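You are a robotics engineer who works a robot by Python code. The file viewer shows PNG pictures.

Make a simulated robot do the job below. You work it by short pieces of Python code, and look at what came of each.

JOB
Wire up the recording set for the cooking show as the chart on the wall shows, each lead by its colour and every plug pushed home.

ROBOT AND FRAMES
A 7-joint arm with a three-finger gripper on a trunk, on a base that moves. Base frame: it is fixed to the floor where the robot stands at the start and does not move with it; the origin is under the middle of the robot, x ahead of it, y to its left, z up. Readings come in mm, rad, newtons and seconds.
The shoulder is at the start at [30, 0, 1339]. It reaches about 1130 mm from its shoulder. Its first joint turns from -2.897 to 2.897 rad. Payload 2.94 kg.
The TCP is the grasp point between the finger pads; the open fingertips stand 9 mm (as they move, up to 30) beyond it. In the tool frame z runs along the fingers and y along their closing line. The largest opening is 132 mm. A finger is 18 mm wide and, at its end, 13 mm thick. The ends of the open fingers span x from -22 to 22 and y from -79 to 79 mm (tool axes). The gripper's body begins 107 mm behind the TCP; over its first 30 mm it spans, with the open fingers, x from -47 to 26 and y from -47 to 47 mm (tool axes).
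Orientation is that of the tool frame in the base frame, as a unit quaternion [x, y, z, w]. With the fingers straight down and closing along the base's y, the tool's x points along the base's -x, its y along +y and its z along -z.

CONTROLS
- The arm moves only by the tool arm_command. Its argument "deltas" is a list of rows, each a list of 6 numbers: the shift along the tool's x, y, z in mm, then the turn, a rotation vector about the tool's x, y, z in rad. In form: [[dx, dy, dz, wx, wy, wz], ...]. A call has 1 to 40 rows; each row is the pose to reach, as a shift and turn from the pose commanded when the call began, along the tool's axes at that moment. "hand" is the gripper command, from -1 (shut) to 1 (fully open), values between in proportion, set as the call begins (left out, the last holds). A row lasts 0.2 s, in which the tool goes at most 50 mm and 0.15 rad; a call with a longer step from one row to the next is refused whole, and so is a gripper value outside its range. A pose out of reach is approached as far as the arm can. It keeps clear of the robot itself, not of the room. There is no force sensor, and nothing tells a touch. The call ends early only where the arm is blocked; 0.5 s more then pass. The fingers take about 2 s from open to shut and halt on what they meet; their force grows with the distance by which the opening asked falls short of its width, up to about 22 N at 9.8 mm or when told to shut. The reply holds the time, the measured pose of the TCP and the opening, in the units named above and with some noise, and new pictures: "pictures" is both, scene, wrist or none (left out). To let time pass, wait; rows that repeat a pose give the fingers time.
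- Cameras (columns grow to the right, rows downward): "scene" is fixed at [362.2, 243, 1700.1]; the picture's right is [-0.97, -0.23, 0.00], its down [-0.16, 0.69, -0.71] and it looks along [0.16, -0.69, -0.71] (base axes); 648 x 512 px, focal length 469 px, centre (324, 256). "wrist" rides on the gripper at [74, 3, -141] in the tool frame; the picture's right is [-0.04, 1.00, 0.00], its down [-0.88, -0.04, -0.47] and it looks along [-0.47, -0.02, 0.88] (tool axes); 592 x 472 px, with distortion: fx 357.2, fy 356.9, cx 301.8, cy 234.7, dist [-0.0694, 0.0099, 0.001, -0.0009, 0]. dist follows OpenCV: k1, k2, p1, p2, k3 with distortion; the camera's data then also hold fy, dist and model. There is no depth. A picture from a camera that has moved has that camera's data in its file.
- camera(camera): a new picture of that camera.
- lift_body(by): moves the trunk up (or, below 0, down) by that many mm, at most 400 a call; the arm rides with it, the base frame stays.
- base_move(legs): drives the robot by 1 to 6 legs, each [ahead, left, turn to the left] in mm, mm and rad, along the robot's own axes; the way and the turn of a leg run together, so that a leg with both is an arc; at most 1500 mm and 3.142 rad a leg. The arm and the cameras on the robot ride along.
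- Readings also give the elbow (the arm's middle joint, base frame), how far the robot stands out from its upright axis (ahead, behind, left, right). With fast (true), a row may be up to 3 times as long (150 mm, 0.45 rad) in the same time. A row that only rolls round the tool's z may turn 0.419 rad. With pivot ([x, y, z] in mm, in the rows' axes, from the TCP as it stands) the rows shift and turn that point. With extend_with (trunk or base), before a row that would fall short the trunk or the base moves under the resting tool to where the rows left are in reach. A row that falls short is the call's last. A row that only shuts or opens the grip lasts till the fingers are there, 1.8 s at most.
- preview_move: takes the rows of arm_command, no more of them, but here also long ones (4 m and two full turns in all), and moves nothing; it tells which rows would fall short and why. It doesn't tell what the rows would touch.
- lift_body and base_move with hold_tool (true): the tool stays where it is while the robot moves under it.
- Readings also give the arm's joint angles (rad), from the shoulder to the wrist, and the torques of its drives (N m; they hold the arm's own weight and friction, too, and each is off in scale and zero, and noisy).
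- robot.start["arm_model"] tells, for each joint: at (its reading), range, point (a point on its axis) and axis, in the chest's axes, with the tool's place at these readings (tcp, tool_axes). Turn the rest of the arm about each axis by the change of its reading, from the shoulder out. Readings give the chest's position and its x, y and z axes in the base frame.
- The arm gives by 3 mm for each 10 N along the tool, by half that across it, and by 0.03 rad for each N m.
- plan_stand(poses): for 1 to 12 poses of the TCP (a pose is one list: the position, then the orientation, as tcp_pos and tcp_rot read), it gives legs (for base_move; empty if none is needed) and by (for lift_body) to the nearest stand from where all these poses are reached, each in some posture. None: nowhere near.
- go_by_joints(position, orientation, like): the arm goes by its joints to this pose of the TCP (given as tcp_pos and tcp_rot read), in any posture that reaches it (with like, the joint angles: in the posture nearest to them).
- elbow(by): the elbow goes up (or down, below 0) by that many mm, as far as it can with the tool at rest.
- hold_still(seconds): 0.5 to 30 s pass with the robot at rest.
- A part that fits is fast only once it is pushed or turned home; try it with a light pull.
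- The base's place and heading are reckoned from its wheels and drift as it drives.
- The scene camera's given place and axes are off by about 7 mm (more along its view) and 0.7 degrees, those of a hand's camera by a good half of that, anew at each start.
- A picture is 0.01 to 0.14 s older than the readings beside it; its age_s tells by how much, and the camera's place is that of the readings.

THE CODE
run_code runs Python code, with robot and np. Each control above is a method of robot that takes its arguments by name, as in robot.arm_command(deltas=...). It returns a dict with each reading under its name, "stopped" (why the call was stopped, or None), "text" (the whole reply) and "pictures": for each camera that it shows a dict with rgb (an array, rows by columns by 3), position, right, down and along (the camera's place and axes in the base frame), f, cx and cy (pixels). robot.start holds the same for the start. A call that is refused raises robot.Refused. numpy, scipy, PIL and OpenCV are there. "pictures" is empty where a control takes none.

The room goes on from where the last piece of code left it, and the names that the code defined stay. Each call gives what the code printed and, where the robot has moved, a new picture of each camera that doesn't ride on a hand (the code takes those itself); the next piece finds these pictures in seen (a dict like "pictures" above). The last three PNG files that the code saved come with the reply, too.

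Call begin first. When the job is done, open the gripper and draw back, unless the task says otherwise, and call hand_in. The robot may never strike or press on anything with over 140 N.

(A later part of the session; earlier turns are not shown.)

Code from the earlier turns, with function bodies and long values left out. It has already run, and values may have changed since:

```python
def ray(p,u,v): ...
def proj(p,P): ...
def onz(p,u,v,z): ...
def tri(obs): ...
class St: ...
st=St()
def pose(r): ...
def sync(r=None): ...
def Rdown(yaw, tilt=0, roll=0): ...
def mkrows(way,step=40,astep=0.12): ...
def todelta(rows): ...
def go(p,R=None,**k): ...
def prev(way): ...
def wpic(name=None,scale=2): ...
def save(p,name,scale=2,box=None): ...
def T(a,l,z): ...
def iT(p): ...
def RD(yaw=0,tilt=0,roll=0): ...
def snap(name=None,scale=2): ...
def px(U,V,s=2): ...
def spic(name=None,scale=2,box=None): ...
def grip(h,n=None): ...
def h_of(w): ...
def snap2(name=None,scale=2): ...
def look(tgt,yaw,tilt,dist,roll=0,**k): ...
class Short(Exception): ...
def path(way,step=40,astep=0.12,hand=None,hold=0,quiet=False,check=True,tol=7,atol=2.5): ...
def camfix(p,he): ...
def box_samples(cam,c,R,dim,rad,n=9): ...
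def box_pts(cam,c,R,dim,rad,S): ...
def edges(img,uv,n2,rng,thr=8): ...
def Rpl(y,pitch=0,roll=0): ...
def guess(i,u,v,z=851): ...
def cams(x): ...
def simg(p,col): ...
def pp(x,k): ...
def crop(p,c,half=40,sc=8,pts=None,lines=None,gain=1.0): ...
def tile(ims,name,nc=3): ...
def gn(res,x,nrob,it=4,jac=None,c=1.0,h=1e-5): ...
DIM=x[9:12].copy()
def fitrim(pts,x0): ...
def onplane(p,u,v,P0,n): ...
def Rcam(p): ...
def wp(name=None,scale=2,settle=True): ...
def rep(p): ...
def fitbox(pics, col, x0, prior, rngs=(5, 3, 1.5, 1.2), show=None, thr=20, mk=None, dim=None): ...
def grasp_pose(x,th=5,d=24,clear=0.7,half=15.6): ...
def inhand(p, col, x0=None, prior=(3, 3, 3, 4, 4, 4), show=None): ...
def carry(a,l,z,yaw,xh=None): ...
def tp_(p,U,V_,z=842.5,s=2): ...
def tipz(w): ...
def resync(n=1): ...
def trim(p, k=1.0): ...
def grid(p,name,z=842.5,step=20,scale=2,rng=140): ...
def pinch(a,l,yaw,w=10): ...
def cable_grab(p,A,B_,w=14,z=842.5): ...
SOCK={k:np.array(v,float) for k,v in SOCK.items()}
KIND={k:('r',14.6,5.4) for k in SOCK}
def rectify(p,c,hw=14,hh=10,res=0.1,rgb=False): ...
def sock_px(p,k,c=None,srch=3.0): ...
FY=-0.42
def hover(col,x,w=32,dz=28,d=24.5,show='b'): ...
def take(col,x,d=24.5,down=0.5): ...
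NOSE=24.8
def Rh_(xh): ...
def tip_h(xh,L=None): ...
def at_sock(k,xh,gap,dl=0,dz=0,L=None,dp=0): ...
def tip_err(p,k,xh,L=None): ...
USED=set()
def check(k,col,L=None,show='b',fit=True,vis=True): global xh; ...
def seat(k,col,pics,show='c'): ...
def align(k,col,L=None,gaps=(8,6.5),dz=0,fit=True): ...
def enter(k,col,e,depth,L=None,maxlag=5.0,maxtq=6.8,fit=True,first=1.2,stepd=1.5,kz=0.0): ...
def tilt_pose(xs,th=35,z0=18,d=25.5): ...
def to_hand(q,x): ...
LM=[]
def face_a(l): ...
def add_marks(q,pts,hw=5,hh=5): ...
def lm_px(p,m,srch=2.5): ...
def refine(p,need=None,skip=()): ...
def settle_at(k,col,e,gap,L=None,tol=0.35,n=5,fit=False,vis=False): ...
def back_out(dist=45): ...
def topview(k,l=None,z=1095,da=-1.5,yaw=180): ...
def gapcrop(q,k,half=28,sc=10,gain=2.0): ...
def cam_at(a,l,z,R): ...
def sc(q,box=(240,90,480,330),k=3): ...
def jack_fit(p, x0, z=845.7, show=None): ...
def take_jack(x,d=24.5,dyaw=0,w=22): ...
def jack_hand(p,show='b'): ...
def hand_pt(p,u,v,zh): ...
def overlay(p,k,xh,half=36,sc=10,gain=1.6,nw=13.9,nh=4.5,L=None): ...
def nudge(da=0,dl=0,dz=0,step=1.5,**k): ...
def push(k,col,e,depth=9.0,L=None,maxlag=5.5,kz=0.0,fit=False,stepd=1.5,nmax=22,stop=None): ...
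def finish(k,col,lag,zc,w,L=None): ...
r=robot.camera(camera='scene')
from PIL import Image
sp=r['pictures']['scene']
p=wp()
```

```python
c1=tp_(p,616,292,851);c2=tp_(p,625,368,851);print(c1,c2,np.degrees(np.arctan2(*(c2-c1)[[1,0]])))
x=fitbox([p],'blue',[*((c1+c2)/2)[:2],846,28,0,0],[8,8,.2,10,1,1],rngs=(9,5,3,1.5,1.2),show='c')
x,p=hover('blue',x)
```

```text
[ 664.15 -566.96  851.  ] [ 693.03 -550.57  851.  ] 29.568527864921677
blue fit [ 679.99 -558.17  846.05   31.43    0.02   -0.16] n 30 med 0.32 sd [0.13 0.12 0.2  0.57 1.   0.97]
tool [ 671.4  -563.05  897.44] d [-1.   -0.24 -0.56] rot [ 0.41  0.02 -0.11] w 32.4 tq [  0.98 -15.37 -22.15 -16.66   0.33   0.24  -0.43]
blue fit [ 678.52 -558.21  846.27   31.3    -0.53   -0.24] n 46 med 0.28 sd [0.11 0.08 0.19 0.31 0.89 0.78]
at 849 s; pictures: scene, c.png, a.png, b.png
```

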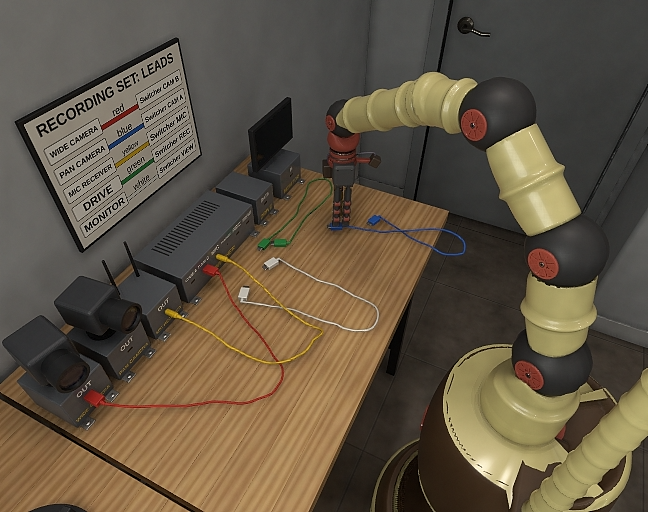

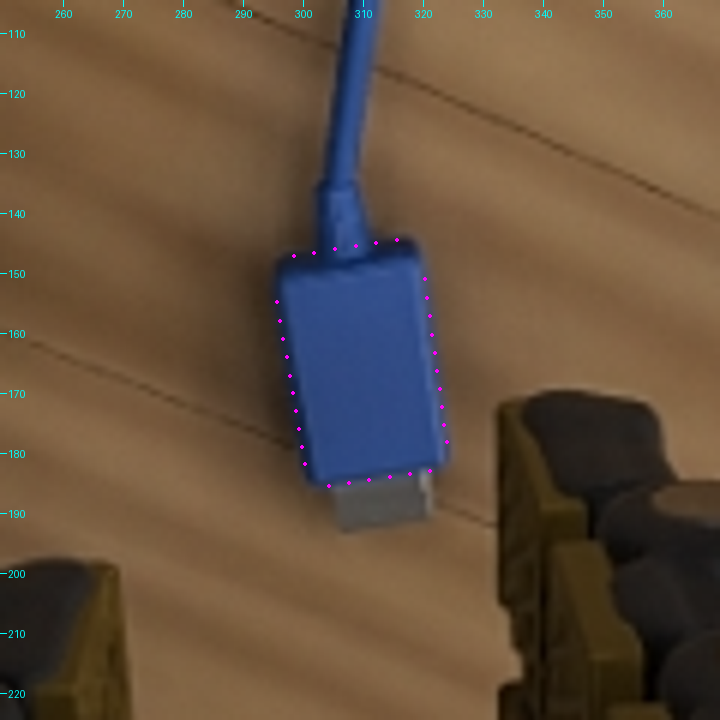

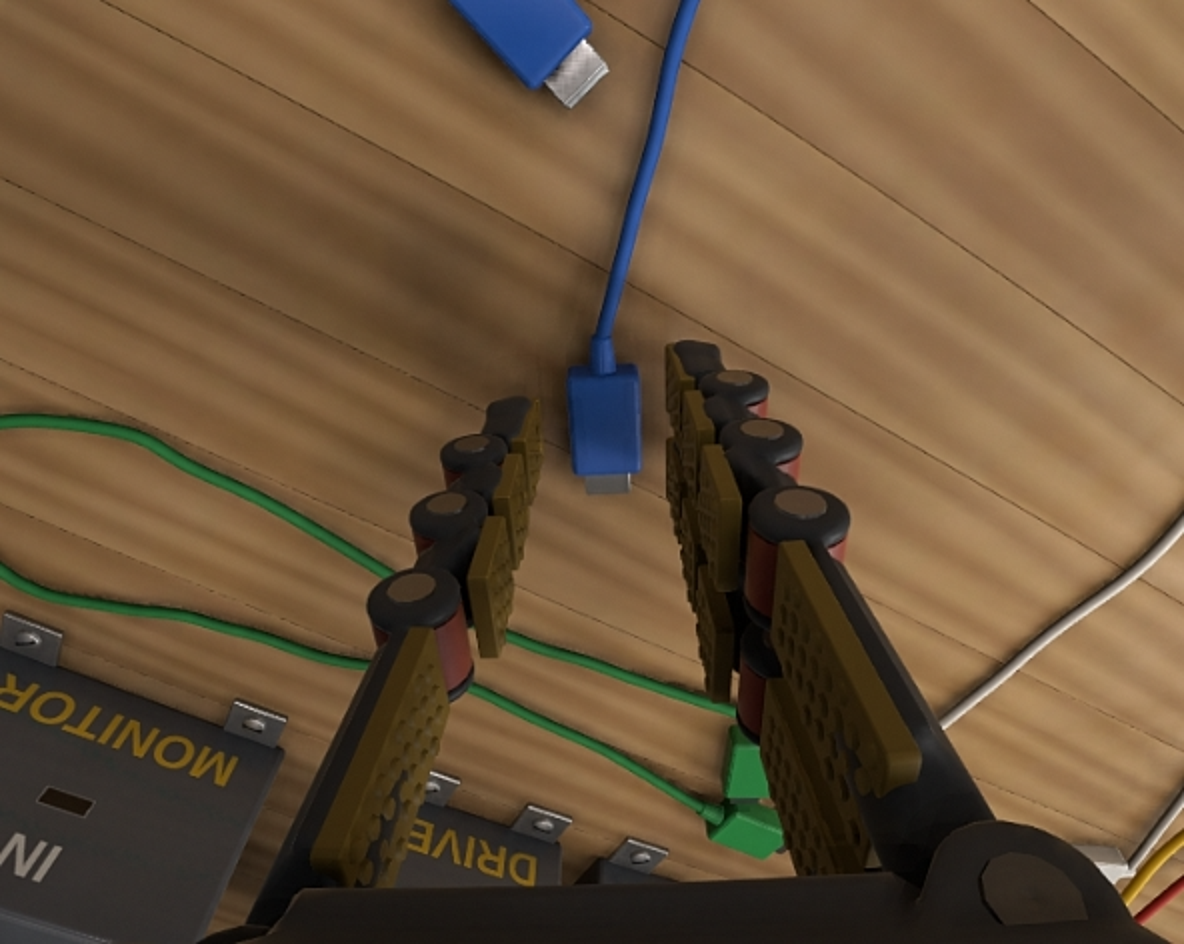

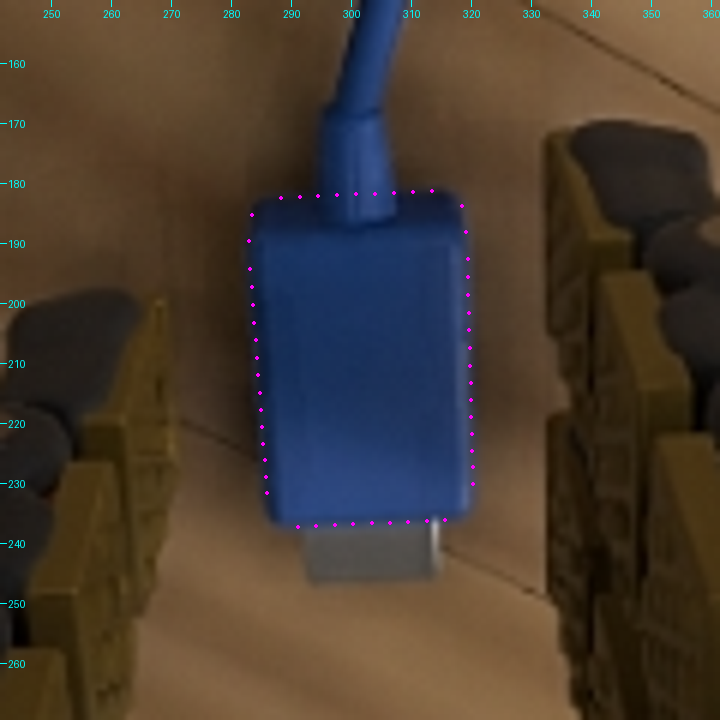

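```python
p1,p2=take('blue',x)
xh0=inhand(p2,'blue',[8.9,0,-23.4,0,0,0],(3,3,.5,4,1,1),show='b'); xh=xh0.copy()
```

```text
blue fit [ 679.84 -559.16  846.25   31.1    -0.51    0.26] n 50 med 0.12 sd [0.1  0.07 0.18 0.27 0.79 0.73]
tool [ 672.28 -562.7   869.15] d [1.1  0.16 0.29] rot [0.1  0.1  0.18] w 21.2 tq [  0.77 -14.43 -21.8  -15.76   0.36  -0.1   -0.67]
tool [ 670.6  -562.67  892.33] d [-0.58  0.19 -1.52] rot [0.15 0.06 0.1 ] w 21.2 tq [  1.04 -15.85 -22.24 -17.31   0.49   0.25  -0.54]
blue fit [ 10.07  -0.02 -23.34  -0.45   0.19  -0.1 ] n 52 med 0.1 sd [0.19 0.06 0.33 0.26 0.77 0.7 ]
at 858 s; pictures: scene, a.png, b.png
```

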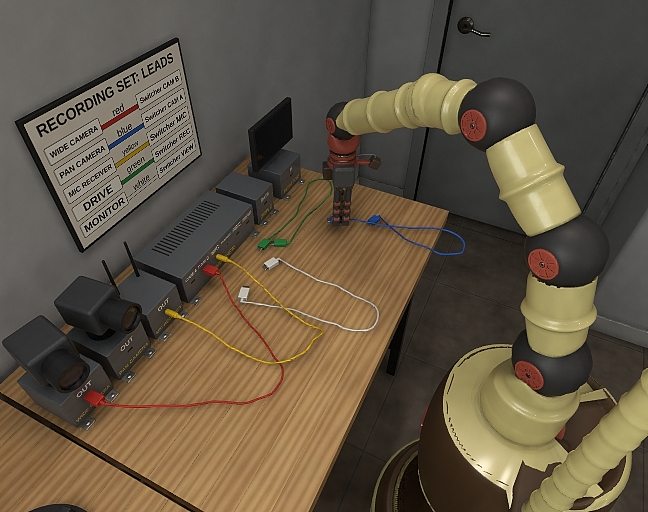

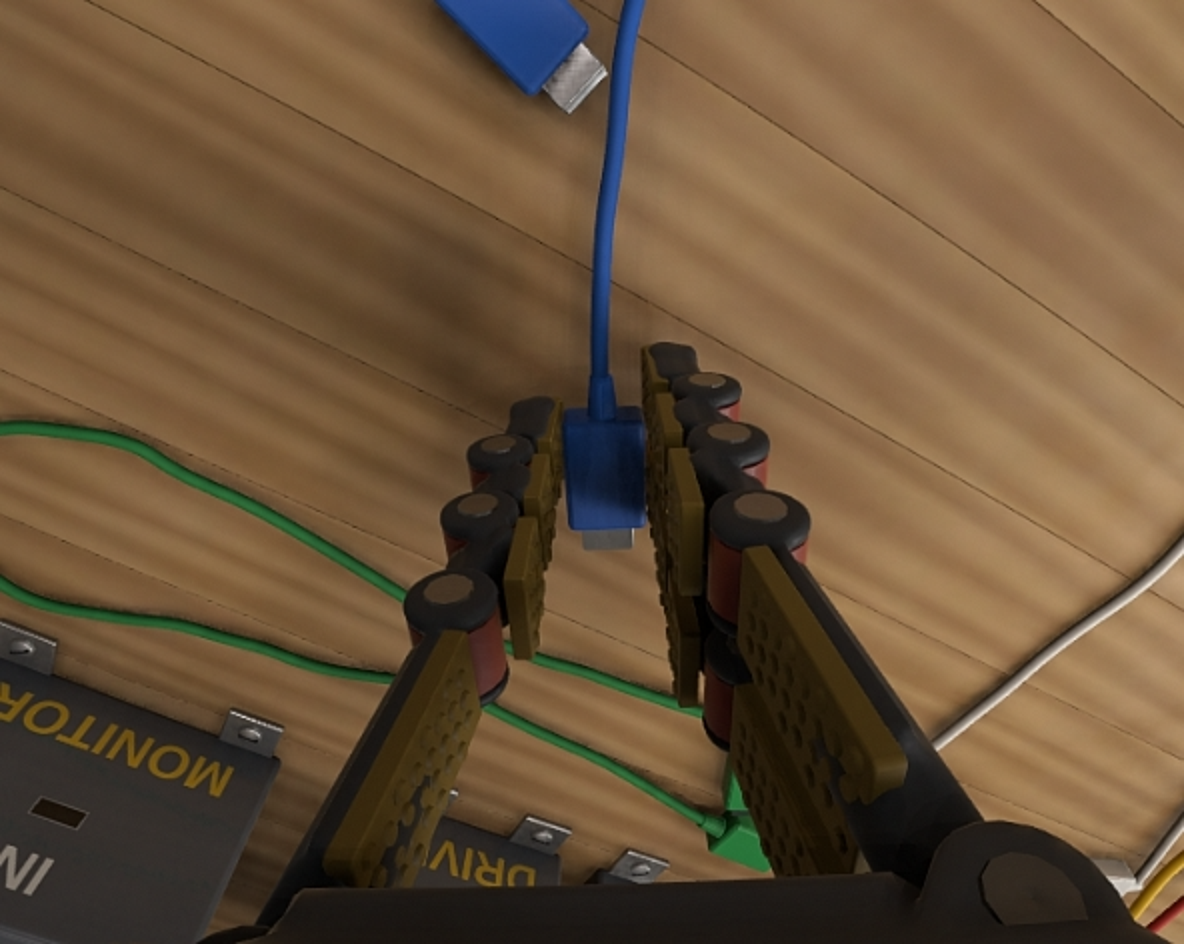

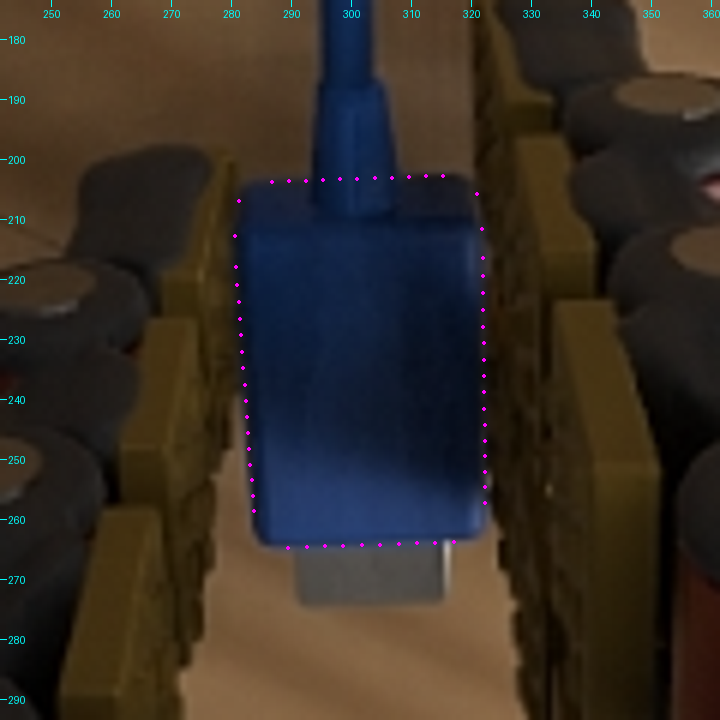

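```python
path([(T(660,-570,1000),RD(20)),(T(630,-580,1120),RD(10))],step=20)
s1=spic()
r=robot.lift_body(by=200); print(r['text']); resync()
s2=spic(); p=wp('a',scale=1.5)
tile([sc(s1,(240,20,520,300),2),sc(s2,(240,20,520,300),2)],'b')
```

```text
at [ 630.98 -580.82 1120.1 ] err [ 0.98 -0.82  0.1 ] rot [-0.11  0.    0.44] w 21.2 q [ 0.56  0.19  0.24  1.25  0.    1.46 -0.75]
time_s: 864.3
tcp_pos: [485.3, -706.3, 1318.5]
tcp_rot: [0.021, 1.0, -0.001, 0.0]
width: 21.2
joint angles: [0.565, 0.197, 0.223, 1.253, 0.002, 1.463, -0.754]
joint torques: [1.29, -13.26, -21.07, -19.09, 0.42, 0.27, -0.51]
elbow: [187.7, -407.8, 1589.7]
trunk travel left (down, up): [-249.0, 291.0]
robot x, y, heading: [38.0, -275.9, -0.23]
stands out: [586.0, 275.0, 270.0, 371.0]
chest position: [44.9, -278.5, 1182.8]
chest axes: [[0.9735, -0.2287, -0.004], [0.2287, 0.9735, 0.0013], [0.0036, -0.0022, 1.0]]
at 865 s; pictures: scene, a.png, b.png
```

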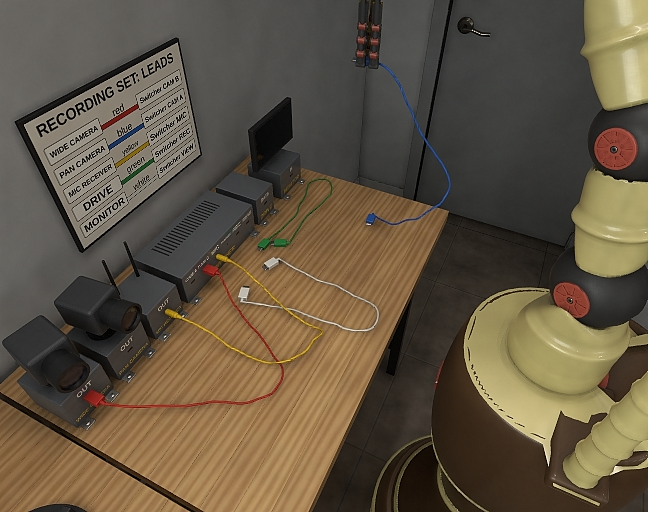

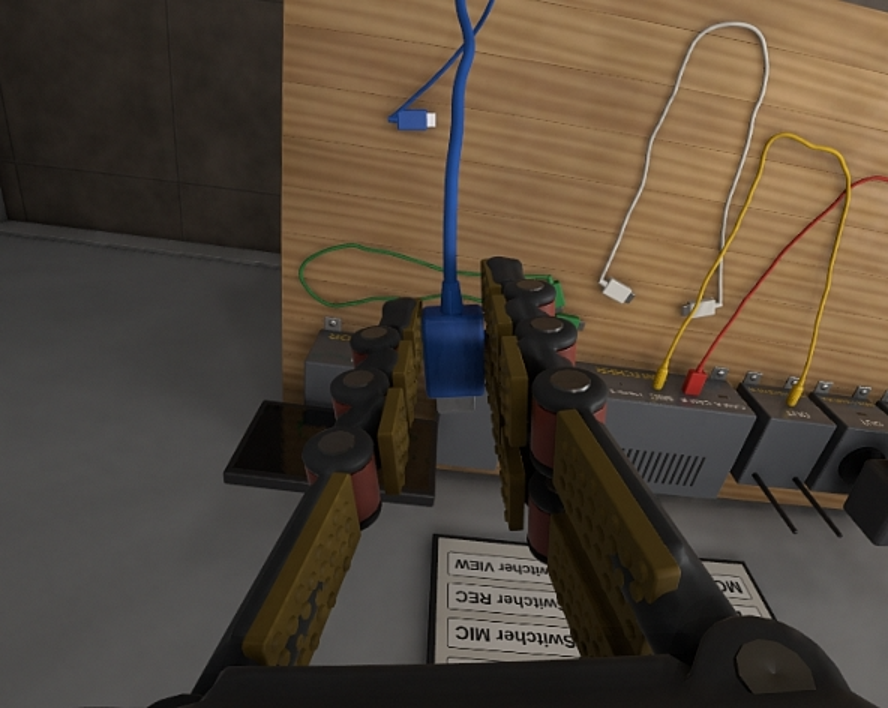

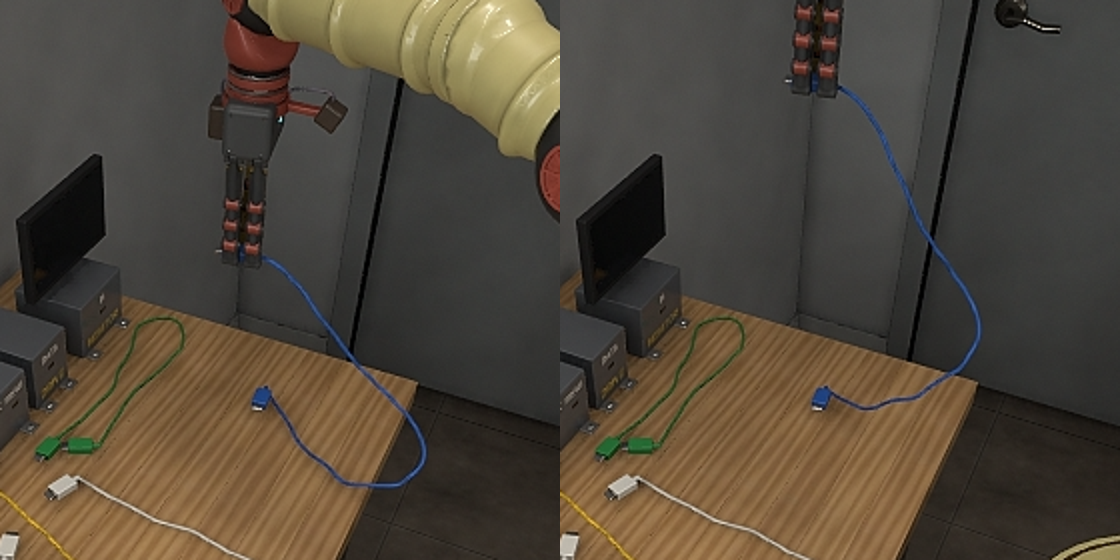

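```python
go(T(650,-580,1335),RD(0),step=15,quiet=True)
r=robot.lift_body(by=130); resync(); s1=spic()
r=robot.lift_body(by=100); resync(); robot.hold_still(seconds=2); s2=spic(); p=wp('a',scale=1.5); print(iT(st.p))
tile([sc(s1,(240,0,520,280),2),sc(s2,(240,0,520,280),2)],'b')
```

```text
[ 651.51 -579.31 1564.85]
at 876 s; pictures: scene, a.png, b.png
```

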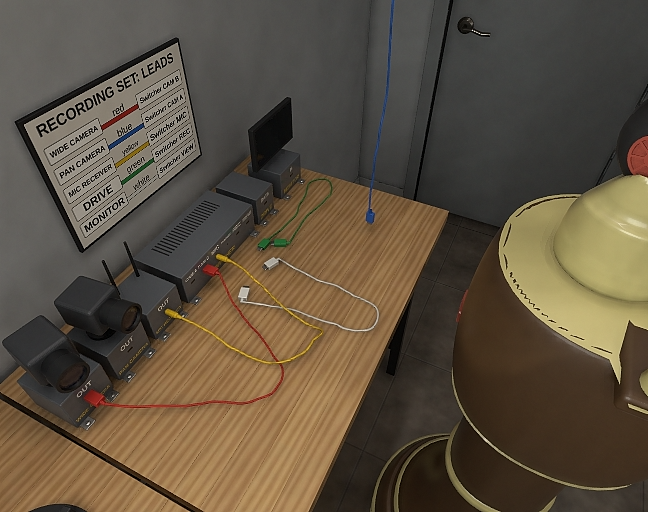

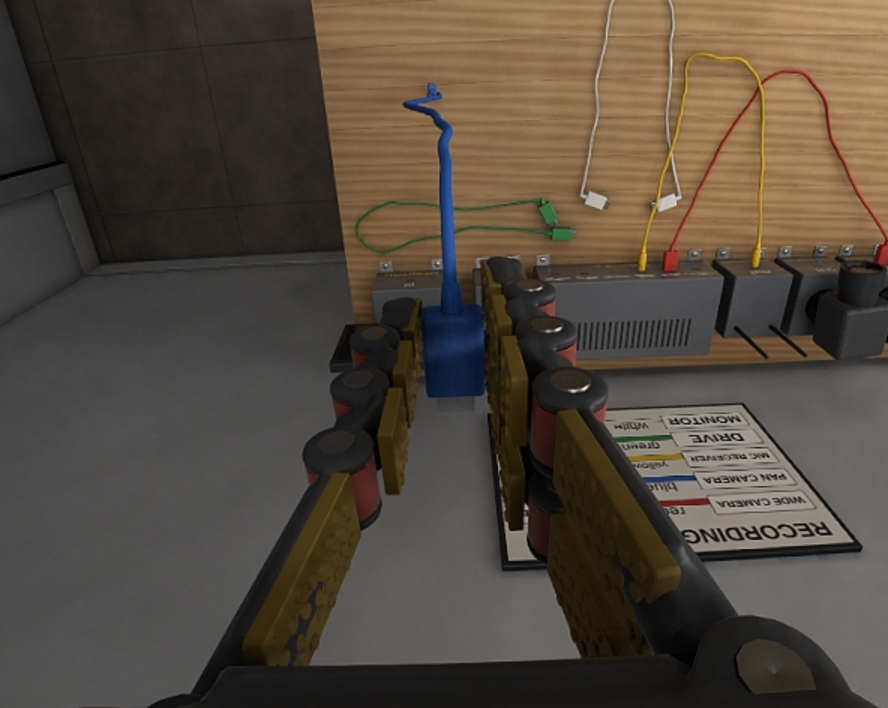

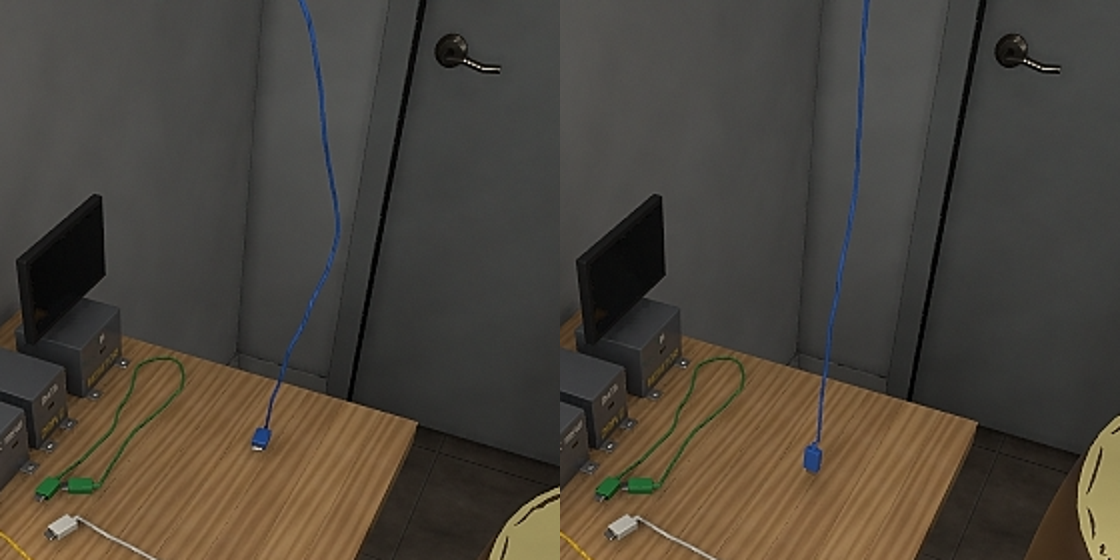

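```python
def trunk(by,hold=False):
    r=robot.lift_body(by=by,hold_tool=True) if hold else robot.lift_body(by=by)
    if r['stopped']: print(r['text'])
    resync(); return r
trunk(50)
go(T(650,-560,1625),RD(0),step=8,quiet=True)
path([(T(650,-540,1625),None)],step=10,quiet=True)
path([(T(655,60,1625),None)],step=18,quiet=True)
path([(T(655,90,1625),None)],step=8,quiet=False)
robot.hold_still(seconds=3); s2=spic(); p=wp('a',scale=1.5)
```

```text
at [ 651.84   89.41 1624.3 ] err [-3.16 -0.59 -0.7 ] rot [-0.1   0.13  0.11] w 21.2 q [-0.59  0.31  0.16  1.11  0.    1.56  0.59]
at 898 s; pictures: scene, a.png
```

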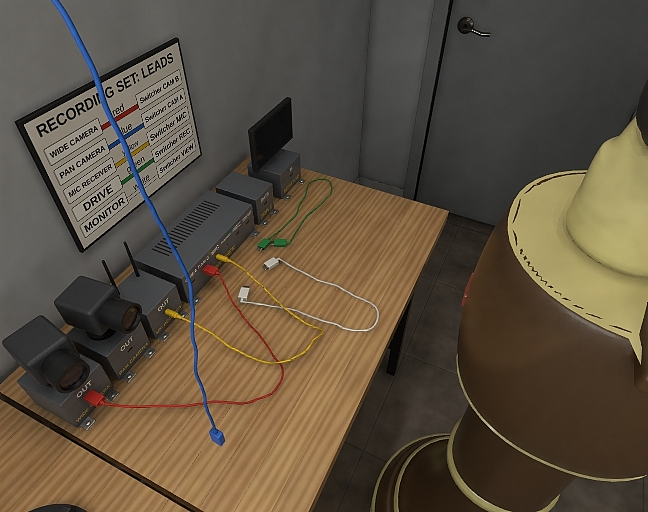

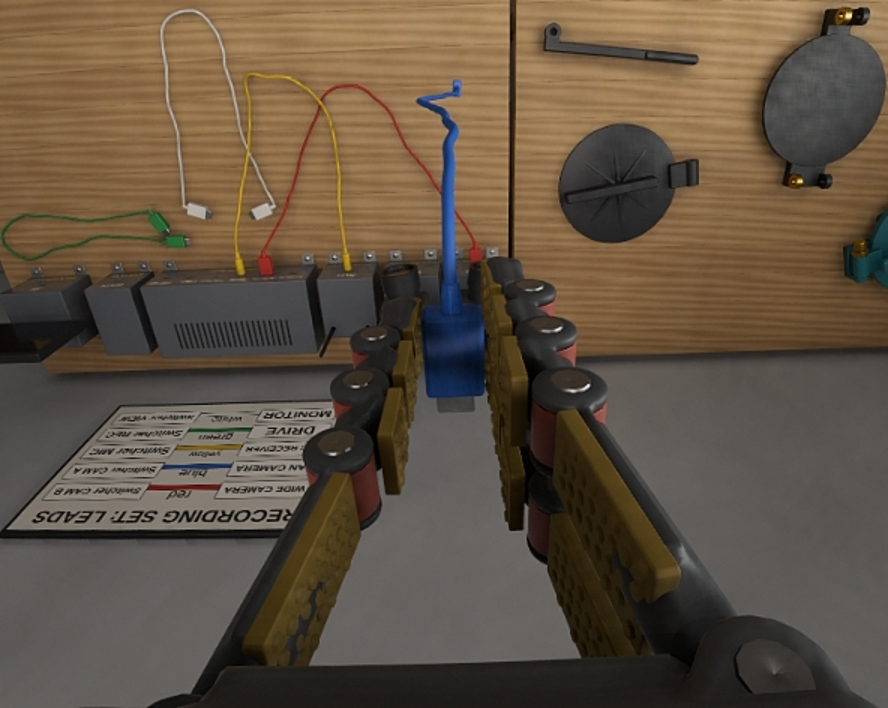

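```python
path([(T(650,70,1600),None),(T(650,40,1565),None)],step=6,quiet=True); s1=spic()
path([(T(645,-10,1525),None),(T(630,-60,1470),None)],step=10,quiet=True); s2=spic(); p=wp('a',scale=1.5)
tile([sc(s1,(100,260,340,500),2),sc(s2,(100,260,340,500),2)],'b')
```

```text
at 906 s; pictures: scene, a.png, b.png
```

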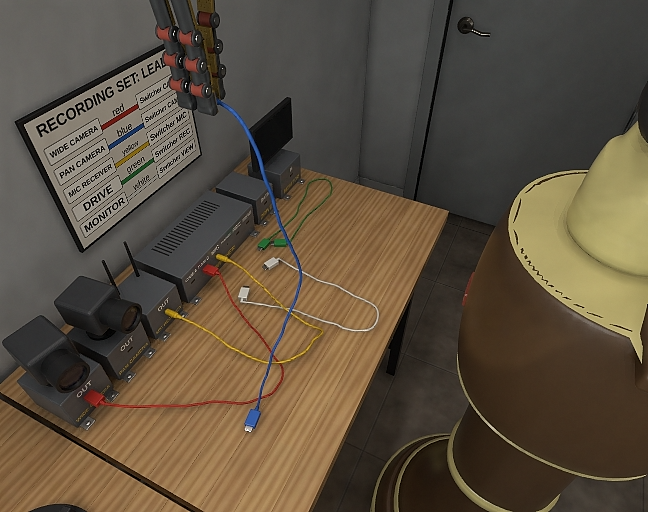

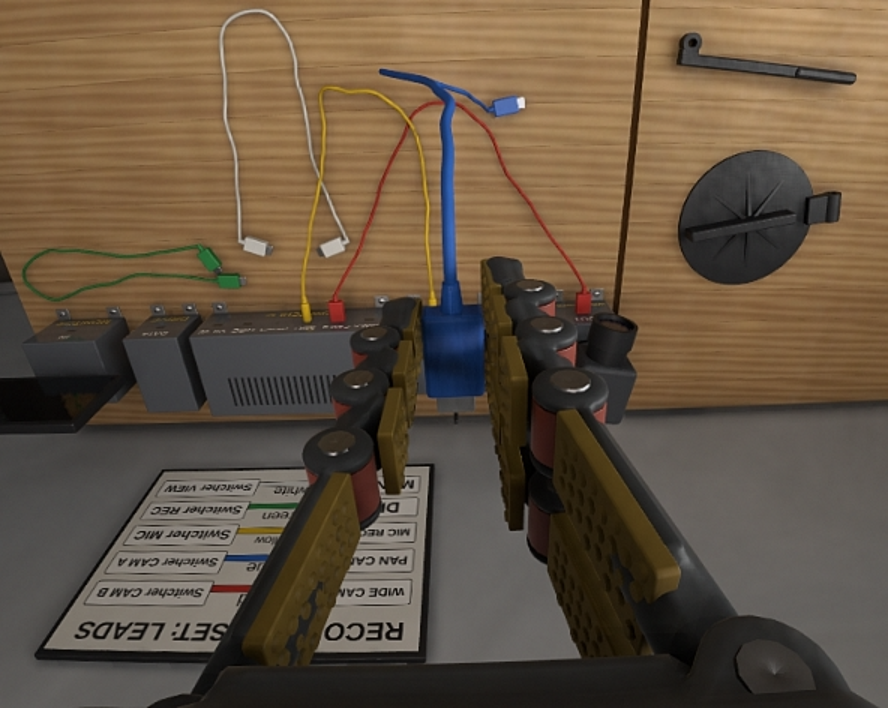

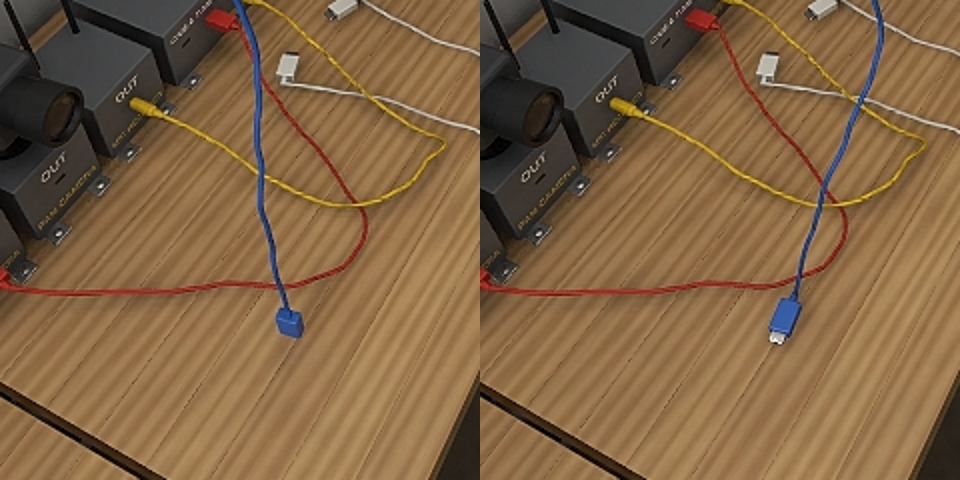

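```python
go(T(600,-80,1440),RD(0),step=10,quiet=True)
trunk(-120); s1=spic()
go(T(600,-120,1290),RD(0),step=12,quiet=True)
trunk(-100); s2=spic()
go(T(690,-170,1150),RD(0),step=12,quiet=True)
trunk(-80); s3=spic()
go(T(770,-190,1050),RD(0),step=12,quiet=True); p=wp('a',scale=1.5); print(st.r['text'])
tile([sc(s,(140,200,420,480),2) for s in (s1,s2,s3)],'b')
```

```text
time_s: 922.2
tcp_pos: [707.3, -356.5, 1049.6]
tcp_rot: [0.114, 0.993, 0.001, 0.0]
width: 21.2
joint angles: [-0.112, 0.347, 0.443, 1.342, 0.002, 1.004, 0.112]
joint torques: [0.81, -16.22, -22.23, -16.96, 0.42, -0.01, -0.41]
elbow: [331.6, -314.0, 1504.4]
trunk travel left (down, up): [-229.0, 311.0]
robot x, y, heading: [38.0, -275.9, -0.23]
stands out: [722.0, 275.0, 271.0, 270.0]
chest position: [46.2, -276.2, 1166.7]
chest axes: [[0.9735, -0.2287, -0.0053], [0.2287, 0.9735, -0.0014], [0.0055, 0.0002, 1.0]]
at 922 s; pictures: scene, a.png, b.png
```

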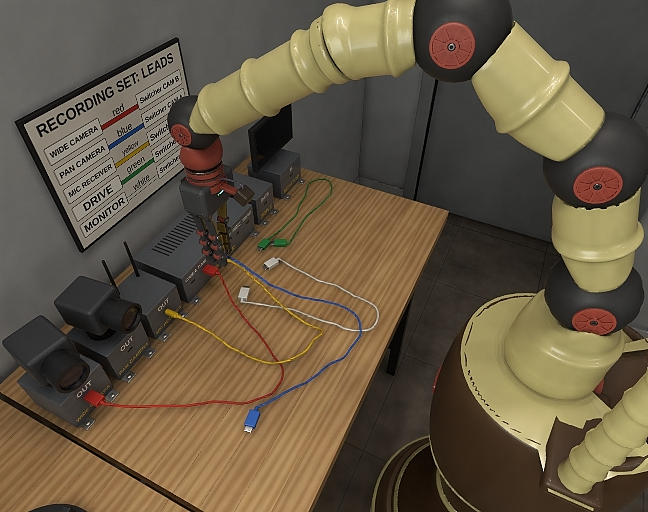

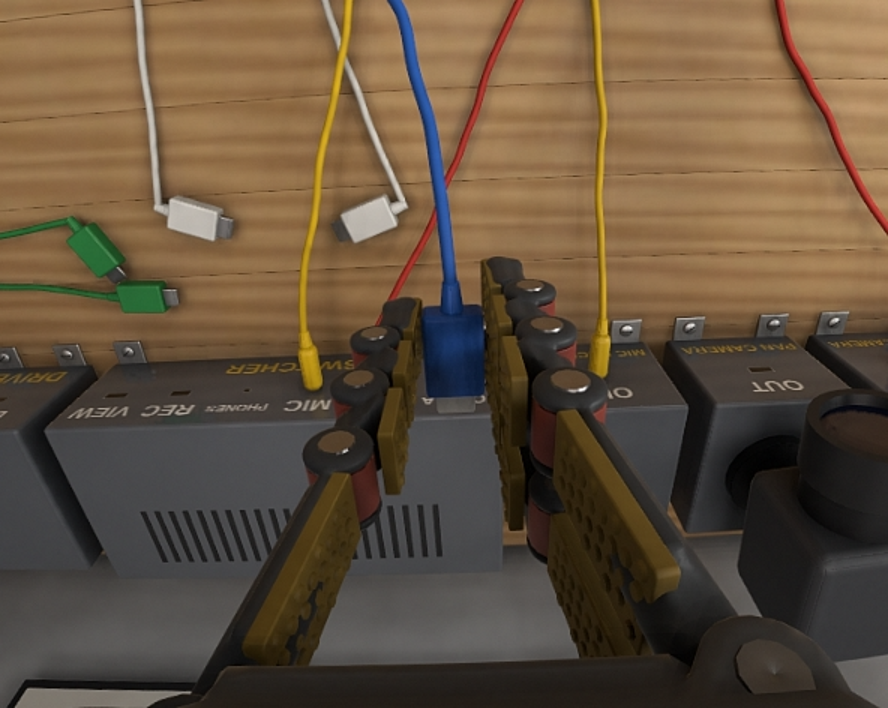

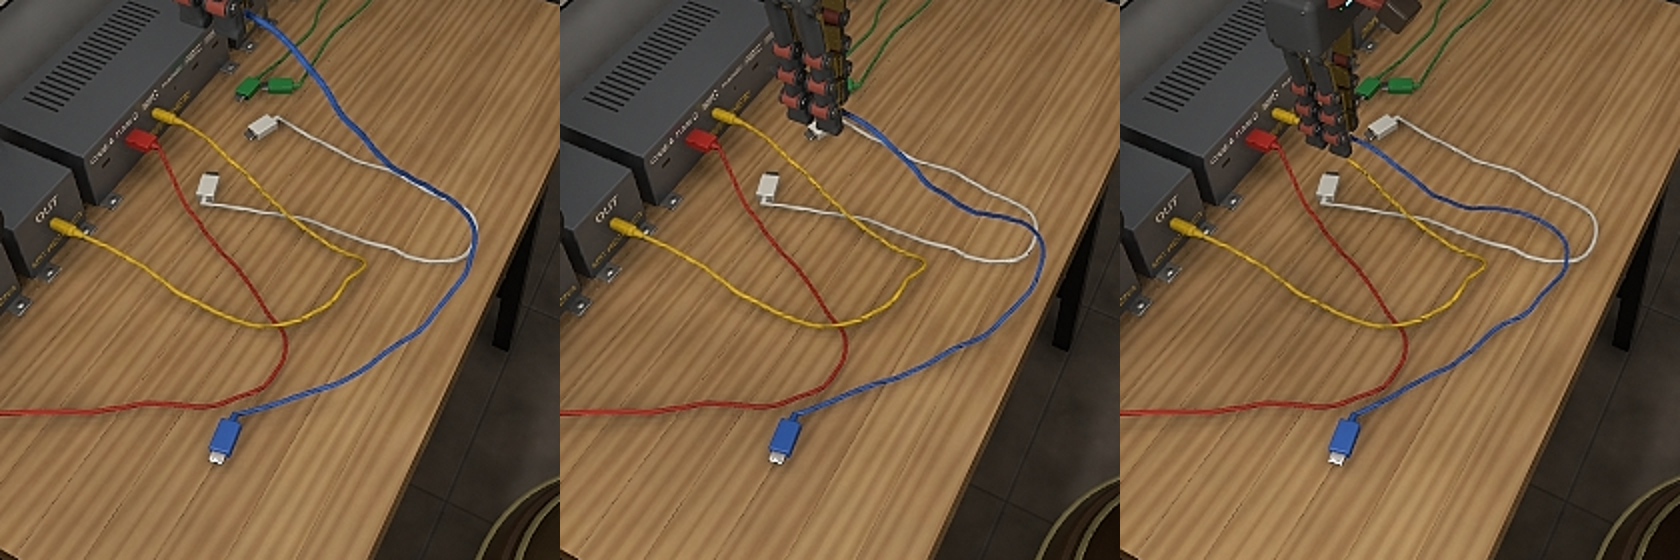

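```python
trunk(-185,hold=True)
p=wp(); xh0=inhand(p,'blue',xh0,(1.5,1,.3,1,.5,.5)); xh=xh0.copy()
tp,tR=at_sock('camA',xh,30); go(tp+[0,0,40],tR,step=20,quiet=True); go(tp,tR,step=10,quiet=True)
p=wp('a'); rep(p)
q,e,ang=align('camA','blue')
```

```text
blue fit [ 10.02  -0.   -23.27  -0.18   0.63  -0.2 ] n 52 med 0.17 sd [0.15 0.05 0.25 0.24 0.46 0.45]
tool [ 809.28 -194.59  912.59] d [-0.37  0.3  -0.2 ] rot [-0.01  0.01  0.15] w 21.2 tq [  0.77 -17.97 -23.06 -17.7    0.26   0.14  -0.55]
  tip [-9.61  0.95 -1.62] raw [-9.71  1.13 -1.23] ang [0.04 0.17 0.06] xh [  9.88   0.01 -23.06  -0.19] ['camA', 'phones'] w 21.2 tq [0.54 0.08]
  tip [-8.59  0.22  0.01] raw [-8.19  1.31  0.21] ang [0.05 0.02 0.  ] xh [  9.87  -0.02 -23.07  -0.2 ] ['camA', 'phones', 'm2'] w 21.2 tq [ 0.38 -0.07]
  tip [-6.   -0.05  0.33] raw [-6.62  0.66  0.49] ang [0.02 0.15 0.02] xh [  9.87   0.   -23.06  -0.23] ['camA', 'phones', 'm2'] w 21.2 tq [0.5  0.12]
at 935 s; pictures: scene, a.png, b.png
```

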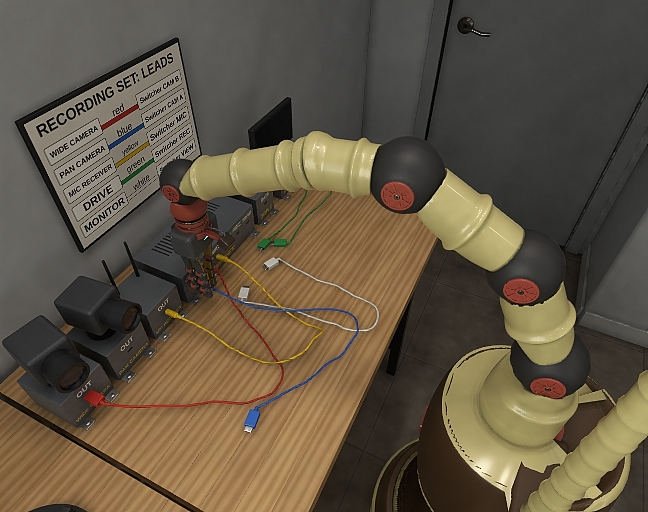

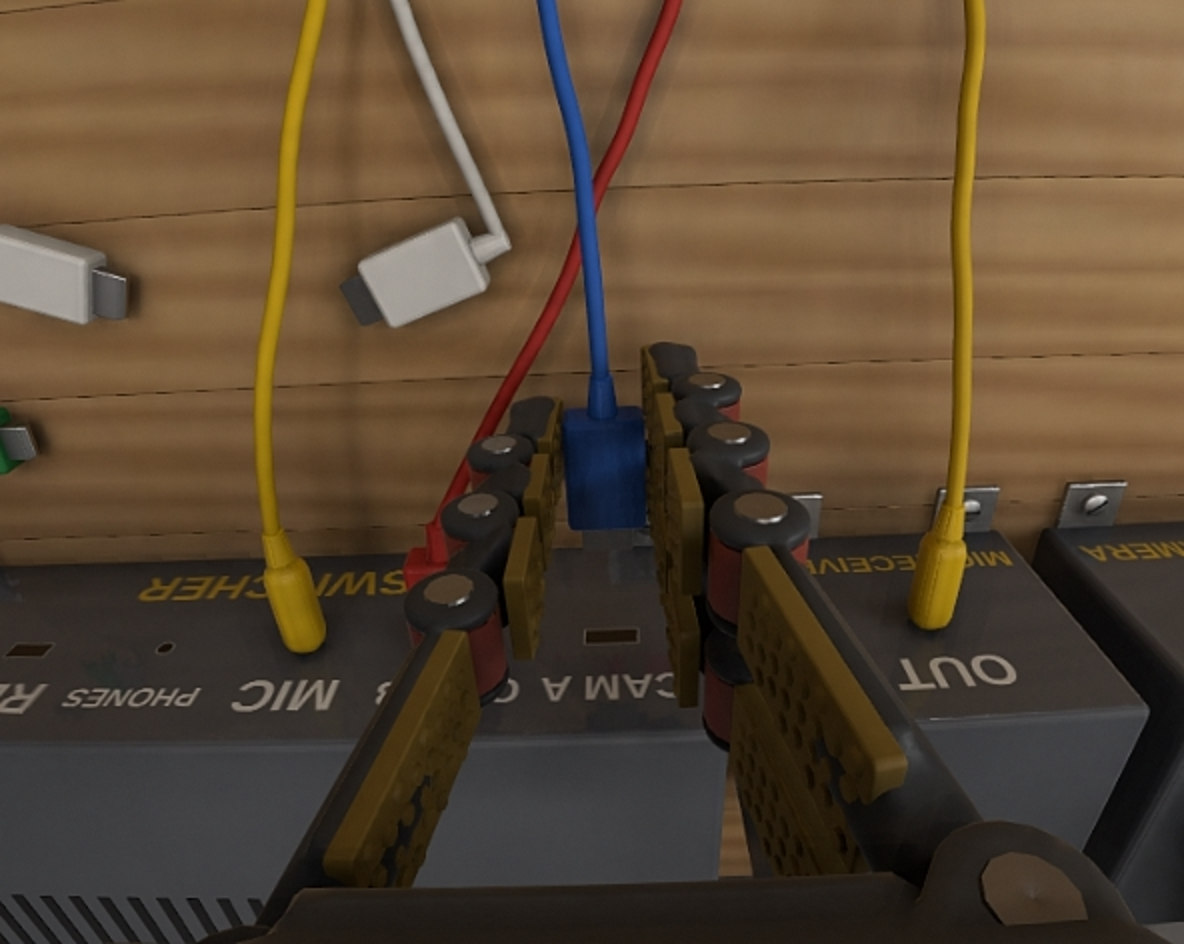

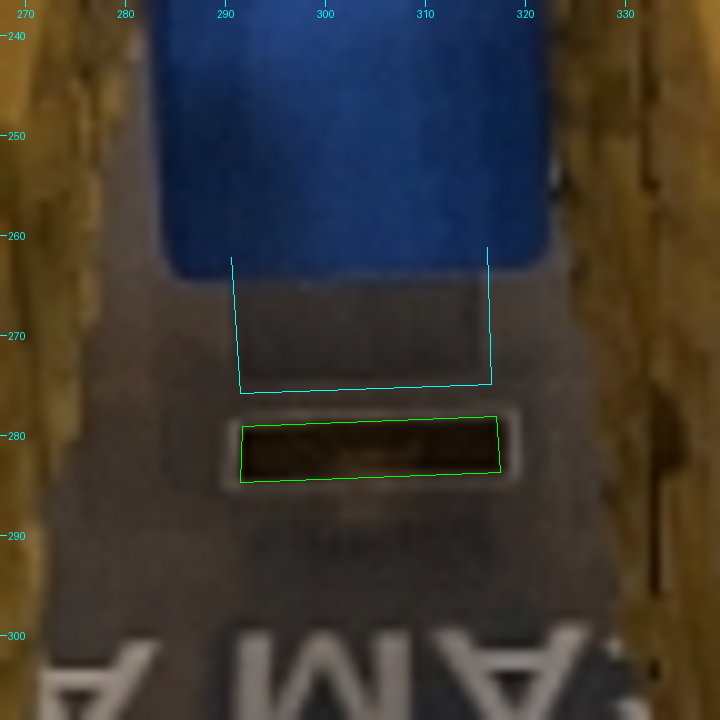

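```python
q,e=settle_at('camA','blue',e,2.5)
q,e,lag,zc=push('camA','blue',e,stop=3.7,stepd=1.3)
```

```text
tip [-2.7   0.27 -0.32] raw [-2.4  -0.06 -0.13] ang [-0.02  0.02 -0.06] xh [  9.87   0.   -23.06  -0.23] ['phones', 'm2'] w 21.2 tq [0.32 0.18]
  tip [-1.65 -0.39 -0.3 ] raw [-1.    0.11  0.28] ang [0.01 0.02 0.01] xh [  9.87   0.   -23.06  -0.23] ['phones', 'm2'] w 21.2 tq [0.49 0.07]
    lag 0.25
  tip [-0.05 -0.42  0.17] raw [ 0.22  0.34 -0.07] ang [ 0.02 -0.07  0.04] xh [  9.87   0.   -23.06  -0.23] ['phones', 'm2'] w 21.2 tq [0.44 0.16]
    lag -0.04
  tip [ 0.99 -0.44  0.2 ] raw [ 1.75 -0.57  1.52] ang [0.06 0.22 0.07] xh [  9.87   0.   -23.06  -0.23] ['phones', 'm2'] w 21.2 tq [ 0.33 -0.78]
    lag 0.22
  tip [ 1.66 -0.42  0.01] raw [ 1.84 -1.03  0.6 ] ang [ 0.03  0.21 -0.02] xh [  9.87   0.   -23.06  -0.23] ['phones'] w 21.2 tq [ 0.39 -1.28]
    lag 0.84
  tip [ 1.98 -0.31  0.09] raw [ 1.42 -0.58  0.57] ang [0.04 0.32 0.  ] xh [  9.87   0.   -23.06  -0.23] ['phones', 'm2'] w 21.2 tq [ 0.33 -1.65]
    lag 1.83
  tip [2.4  0.01 0.13] raw [ 2.92 -0.44  0.8 ] ang [-0.07  0.38 -0.07] xh [  9.87   0.   -23.06  -0.23] ['phones', 'm2'] w 21.2 tq [ 0.43 -2.31]
    lag 2.7
  tip [3.67 0.06 0.05] raw [ 3.72 -0.18  0.11] ang [0.04 0.56 0.01] xh [  9.87   0.   -23.06  -0.23] ['phones', 'm2'] w 21.2 tq [ 0.24 -3.14]
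    lag 2.73
  tip [4.29 0.3  0.11] raw [ 4.92 -0.87  0.64] ang [-0.04  0.56 -0.1 ] xh [  9.87   0.   -23.06  -0.23] ['phones', 'm2'] w 21.2 tq [ 0.19 -4.08]
    lag 3.41
part-way depth reached
at 943 s; pictures: scene, b.png
```

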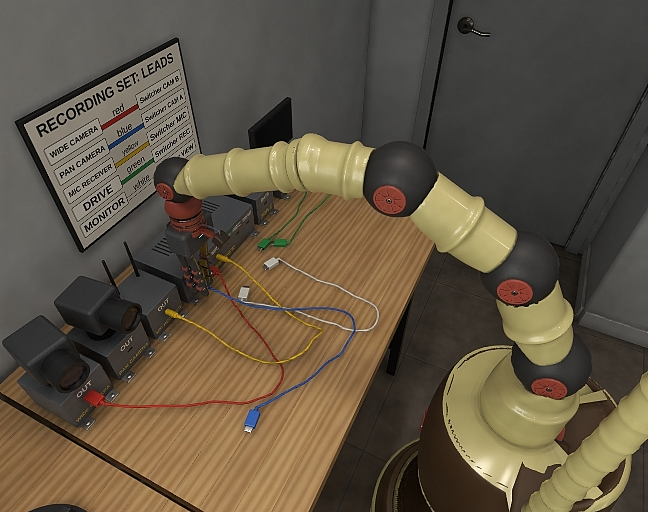

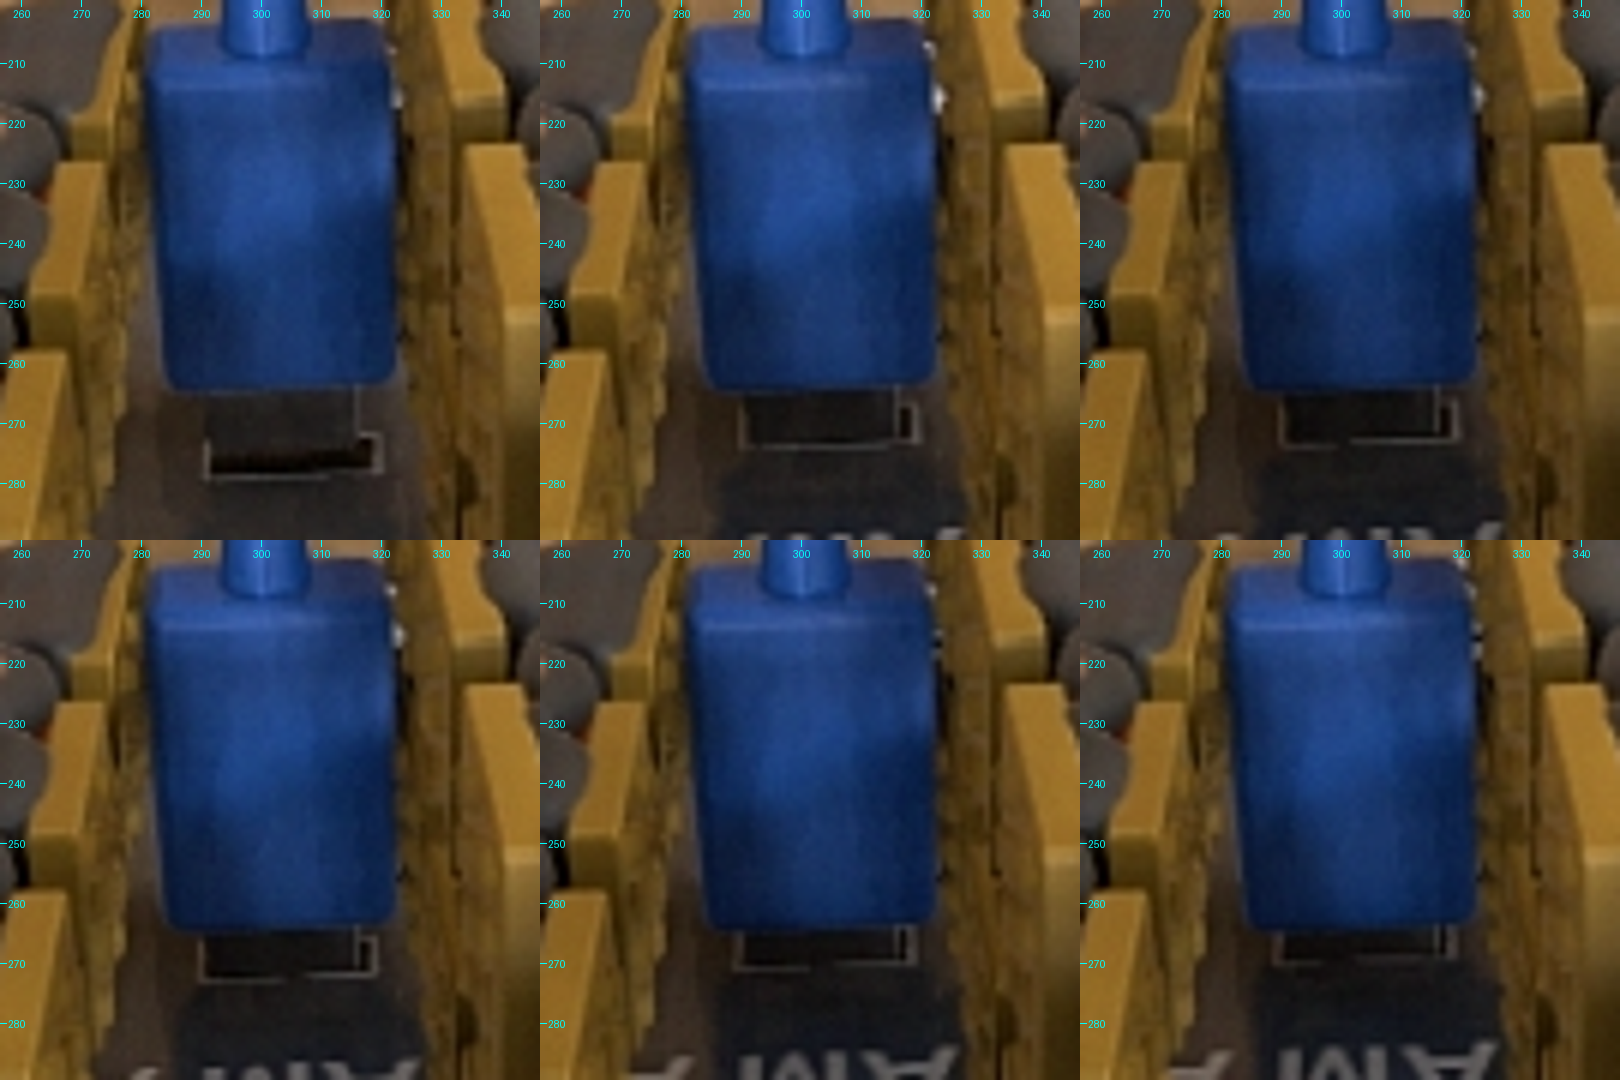

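```python
nudge(-lag-0.4); q,e,ang=check('camA','blue',vis=False,fit=False,show=None)
grip(h_of(28)); p=wp('a'); q,sn=refine(p,skip=USED|{'camA'}); print(sn)
xs=fitbox([q],'blue',[SOCK['camA'][0]-24.8+4.0,SOCK['camA'][1]+0.15,SOCK['camA'][2],FY,0,0],[2,1,.3,1.5,1.5,1],rngs=(4,2,1.5,1.2),show='b')
print('depth',xs[0]+24.8-SOCK['camA'][0], 'cmd vs refined', iT(q['tp']-st.p))
```

```text
tip [3.92 0.34 0.27] raw [ 3.54 -0.13  0.37] ang [ 0.11 -0.1  -0.02] xh [  9.87   0.   -23.06  -0.23] ['phones'] w 21.2 tq [0.46 0.59]
width 28.1 None
[('phones', 0.92), ('m2', 0.91)]
blue fit [ 854.19 -195.04  889.65   -0.56   -1.37   -0.28] n 52 med 0.12 sd [0.15 0.06 0.25 0.25 0.93 0.72]
depth 4.263701939675116 cmd vs refined [-0.84  1.57 -0.98]
at 947 s; pictures: scene, a.png, b.png
```

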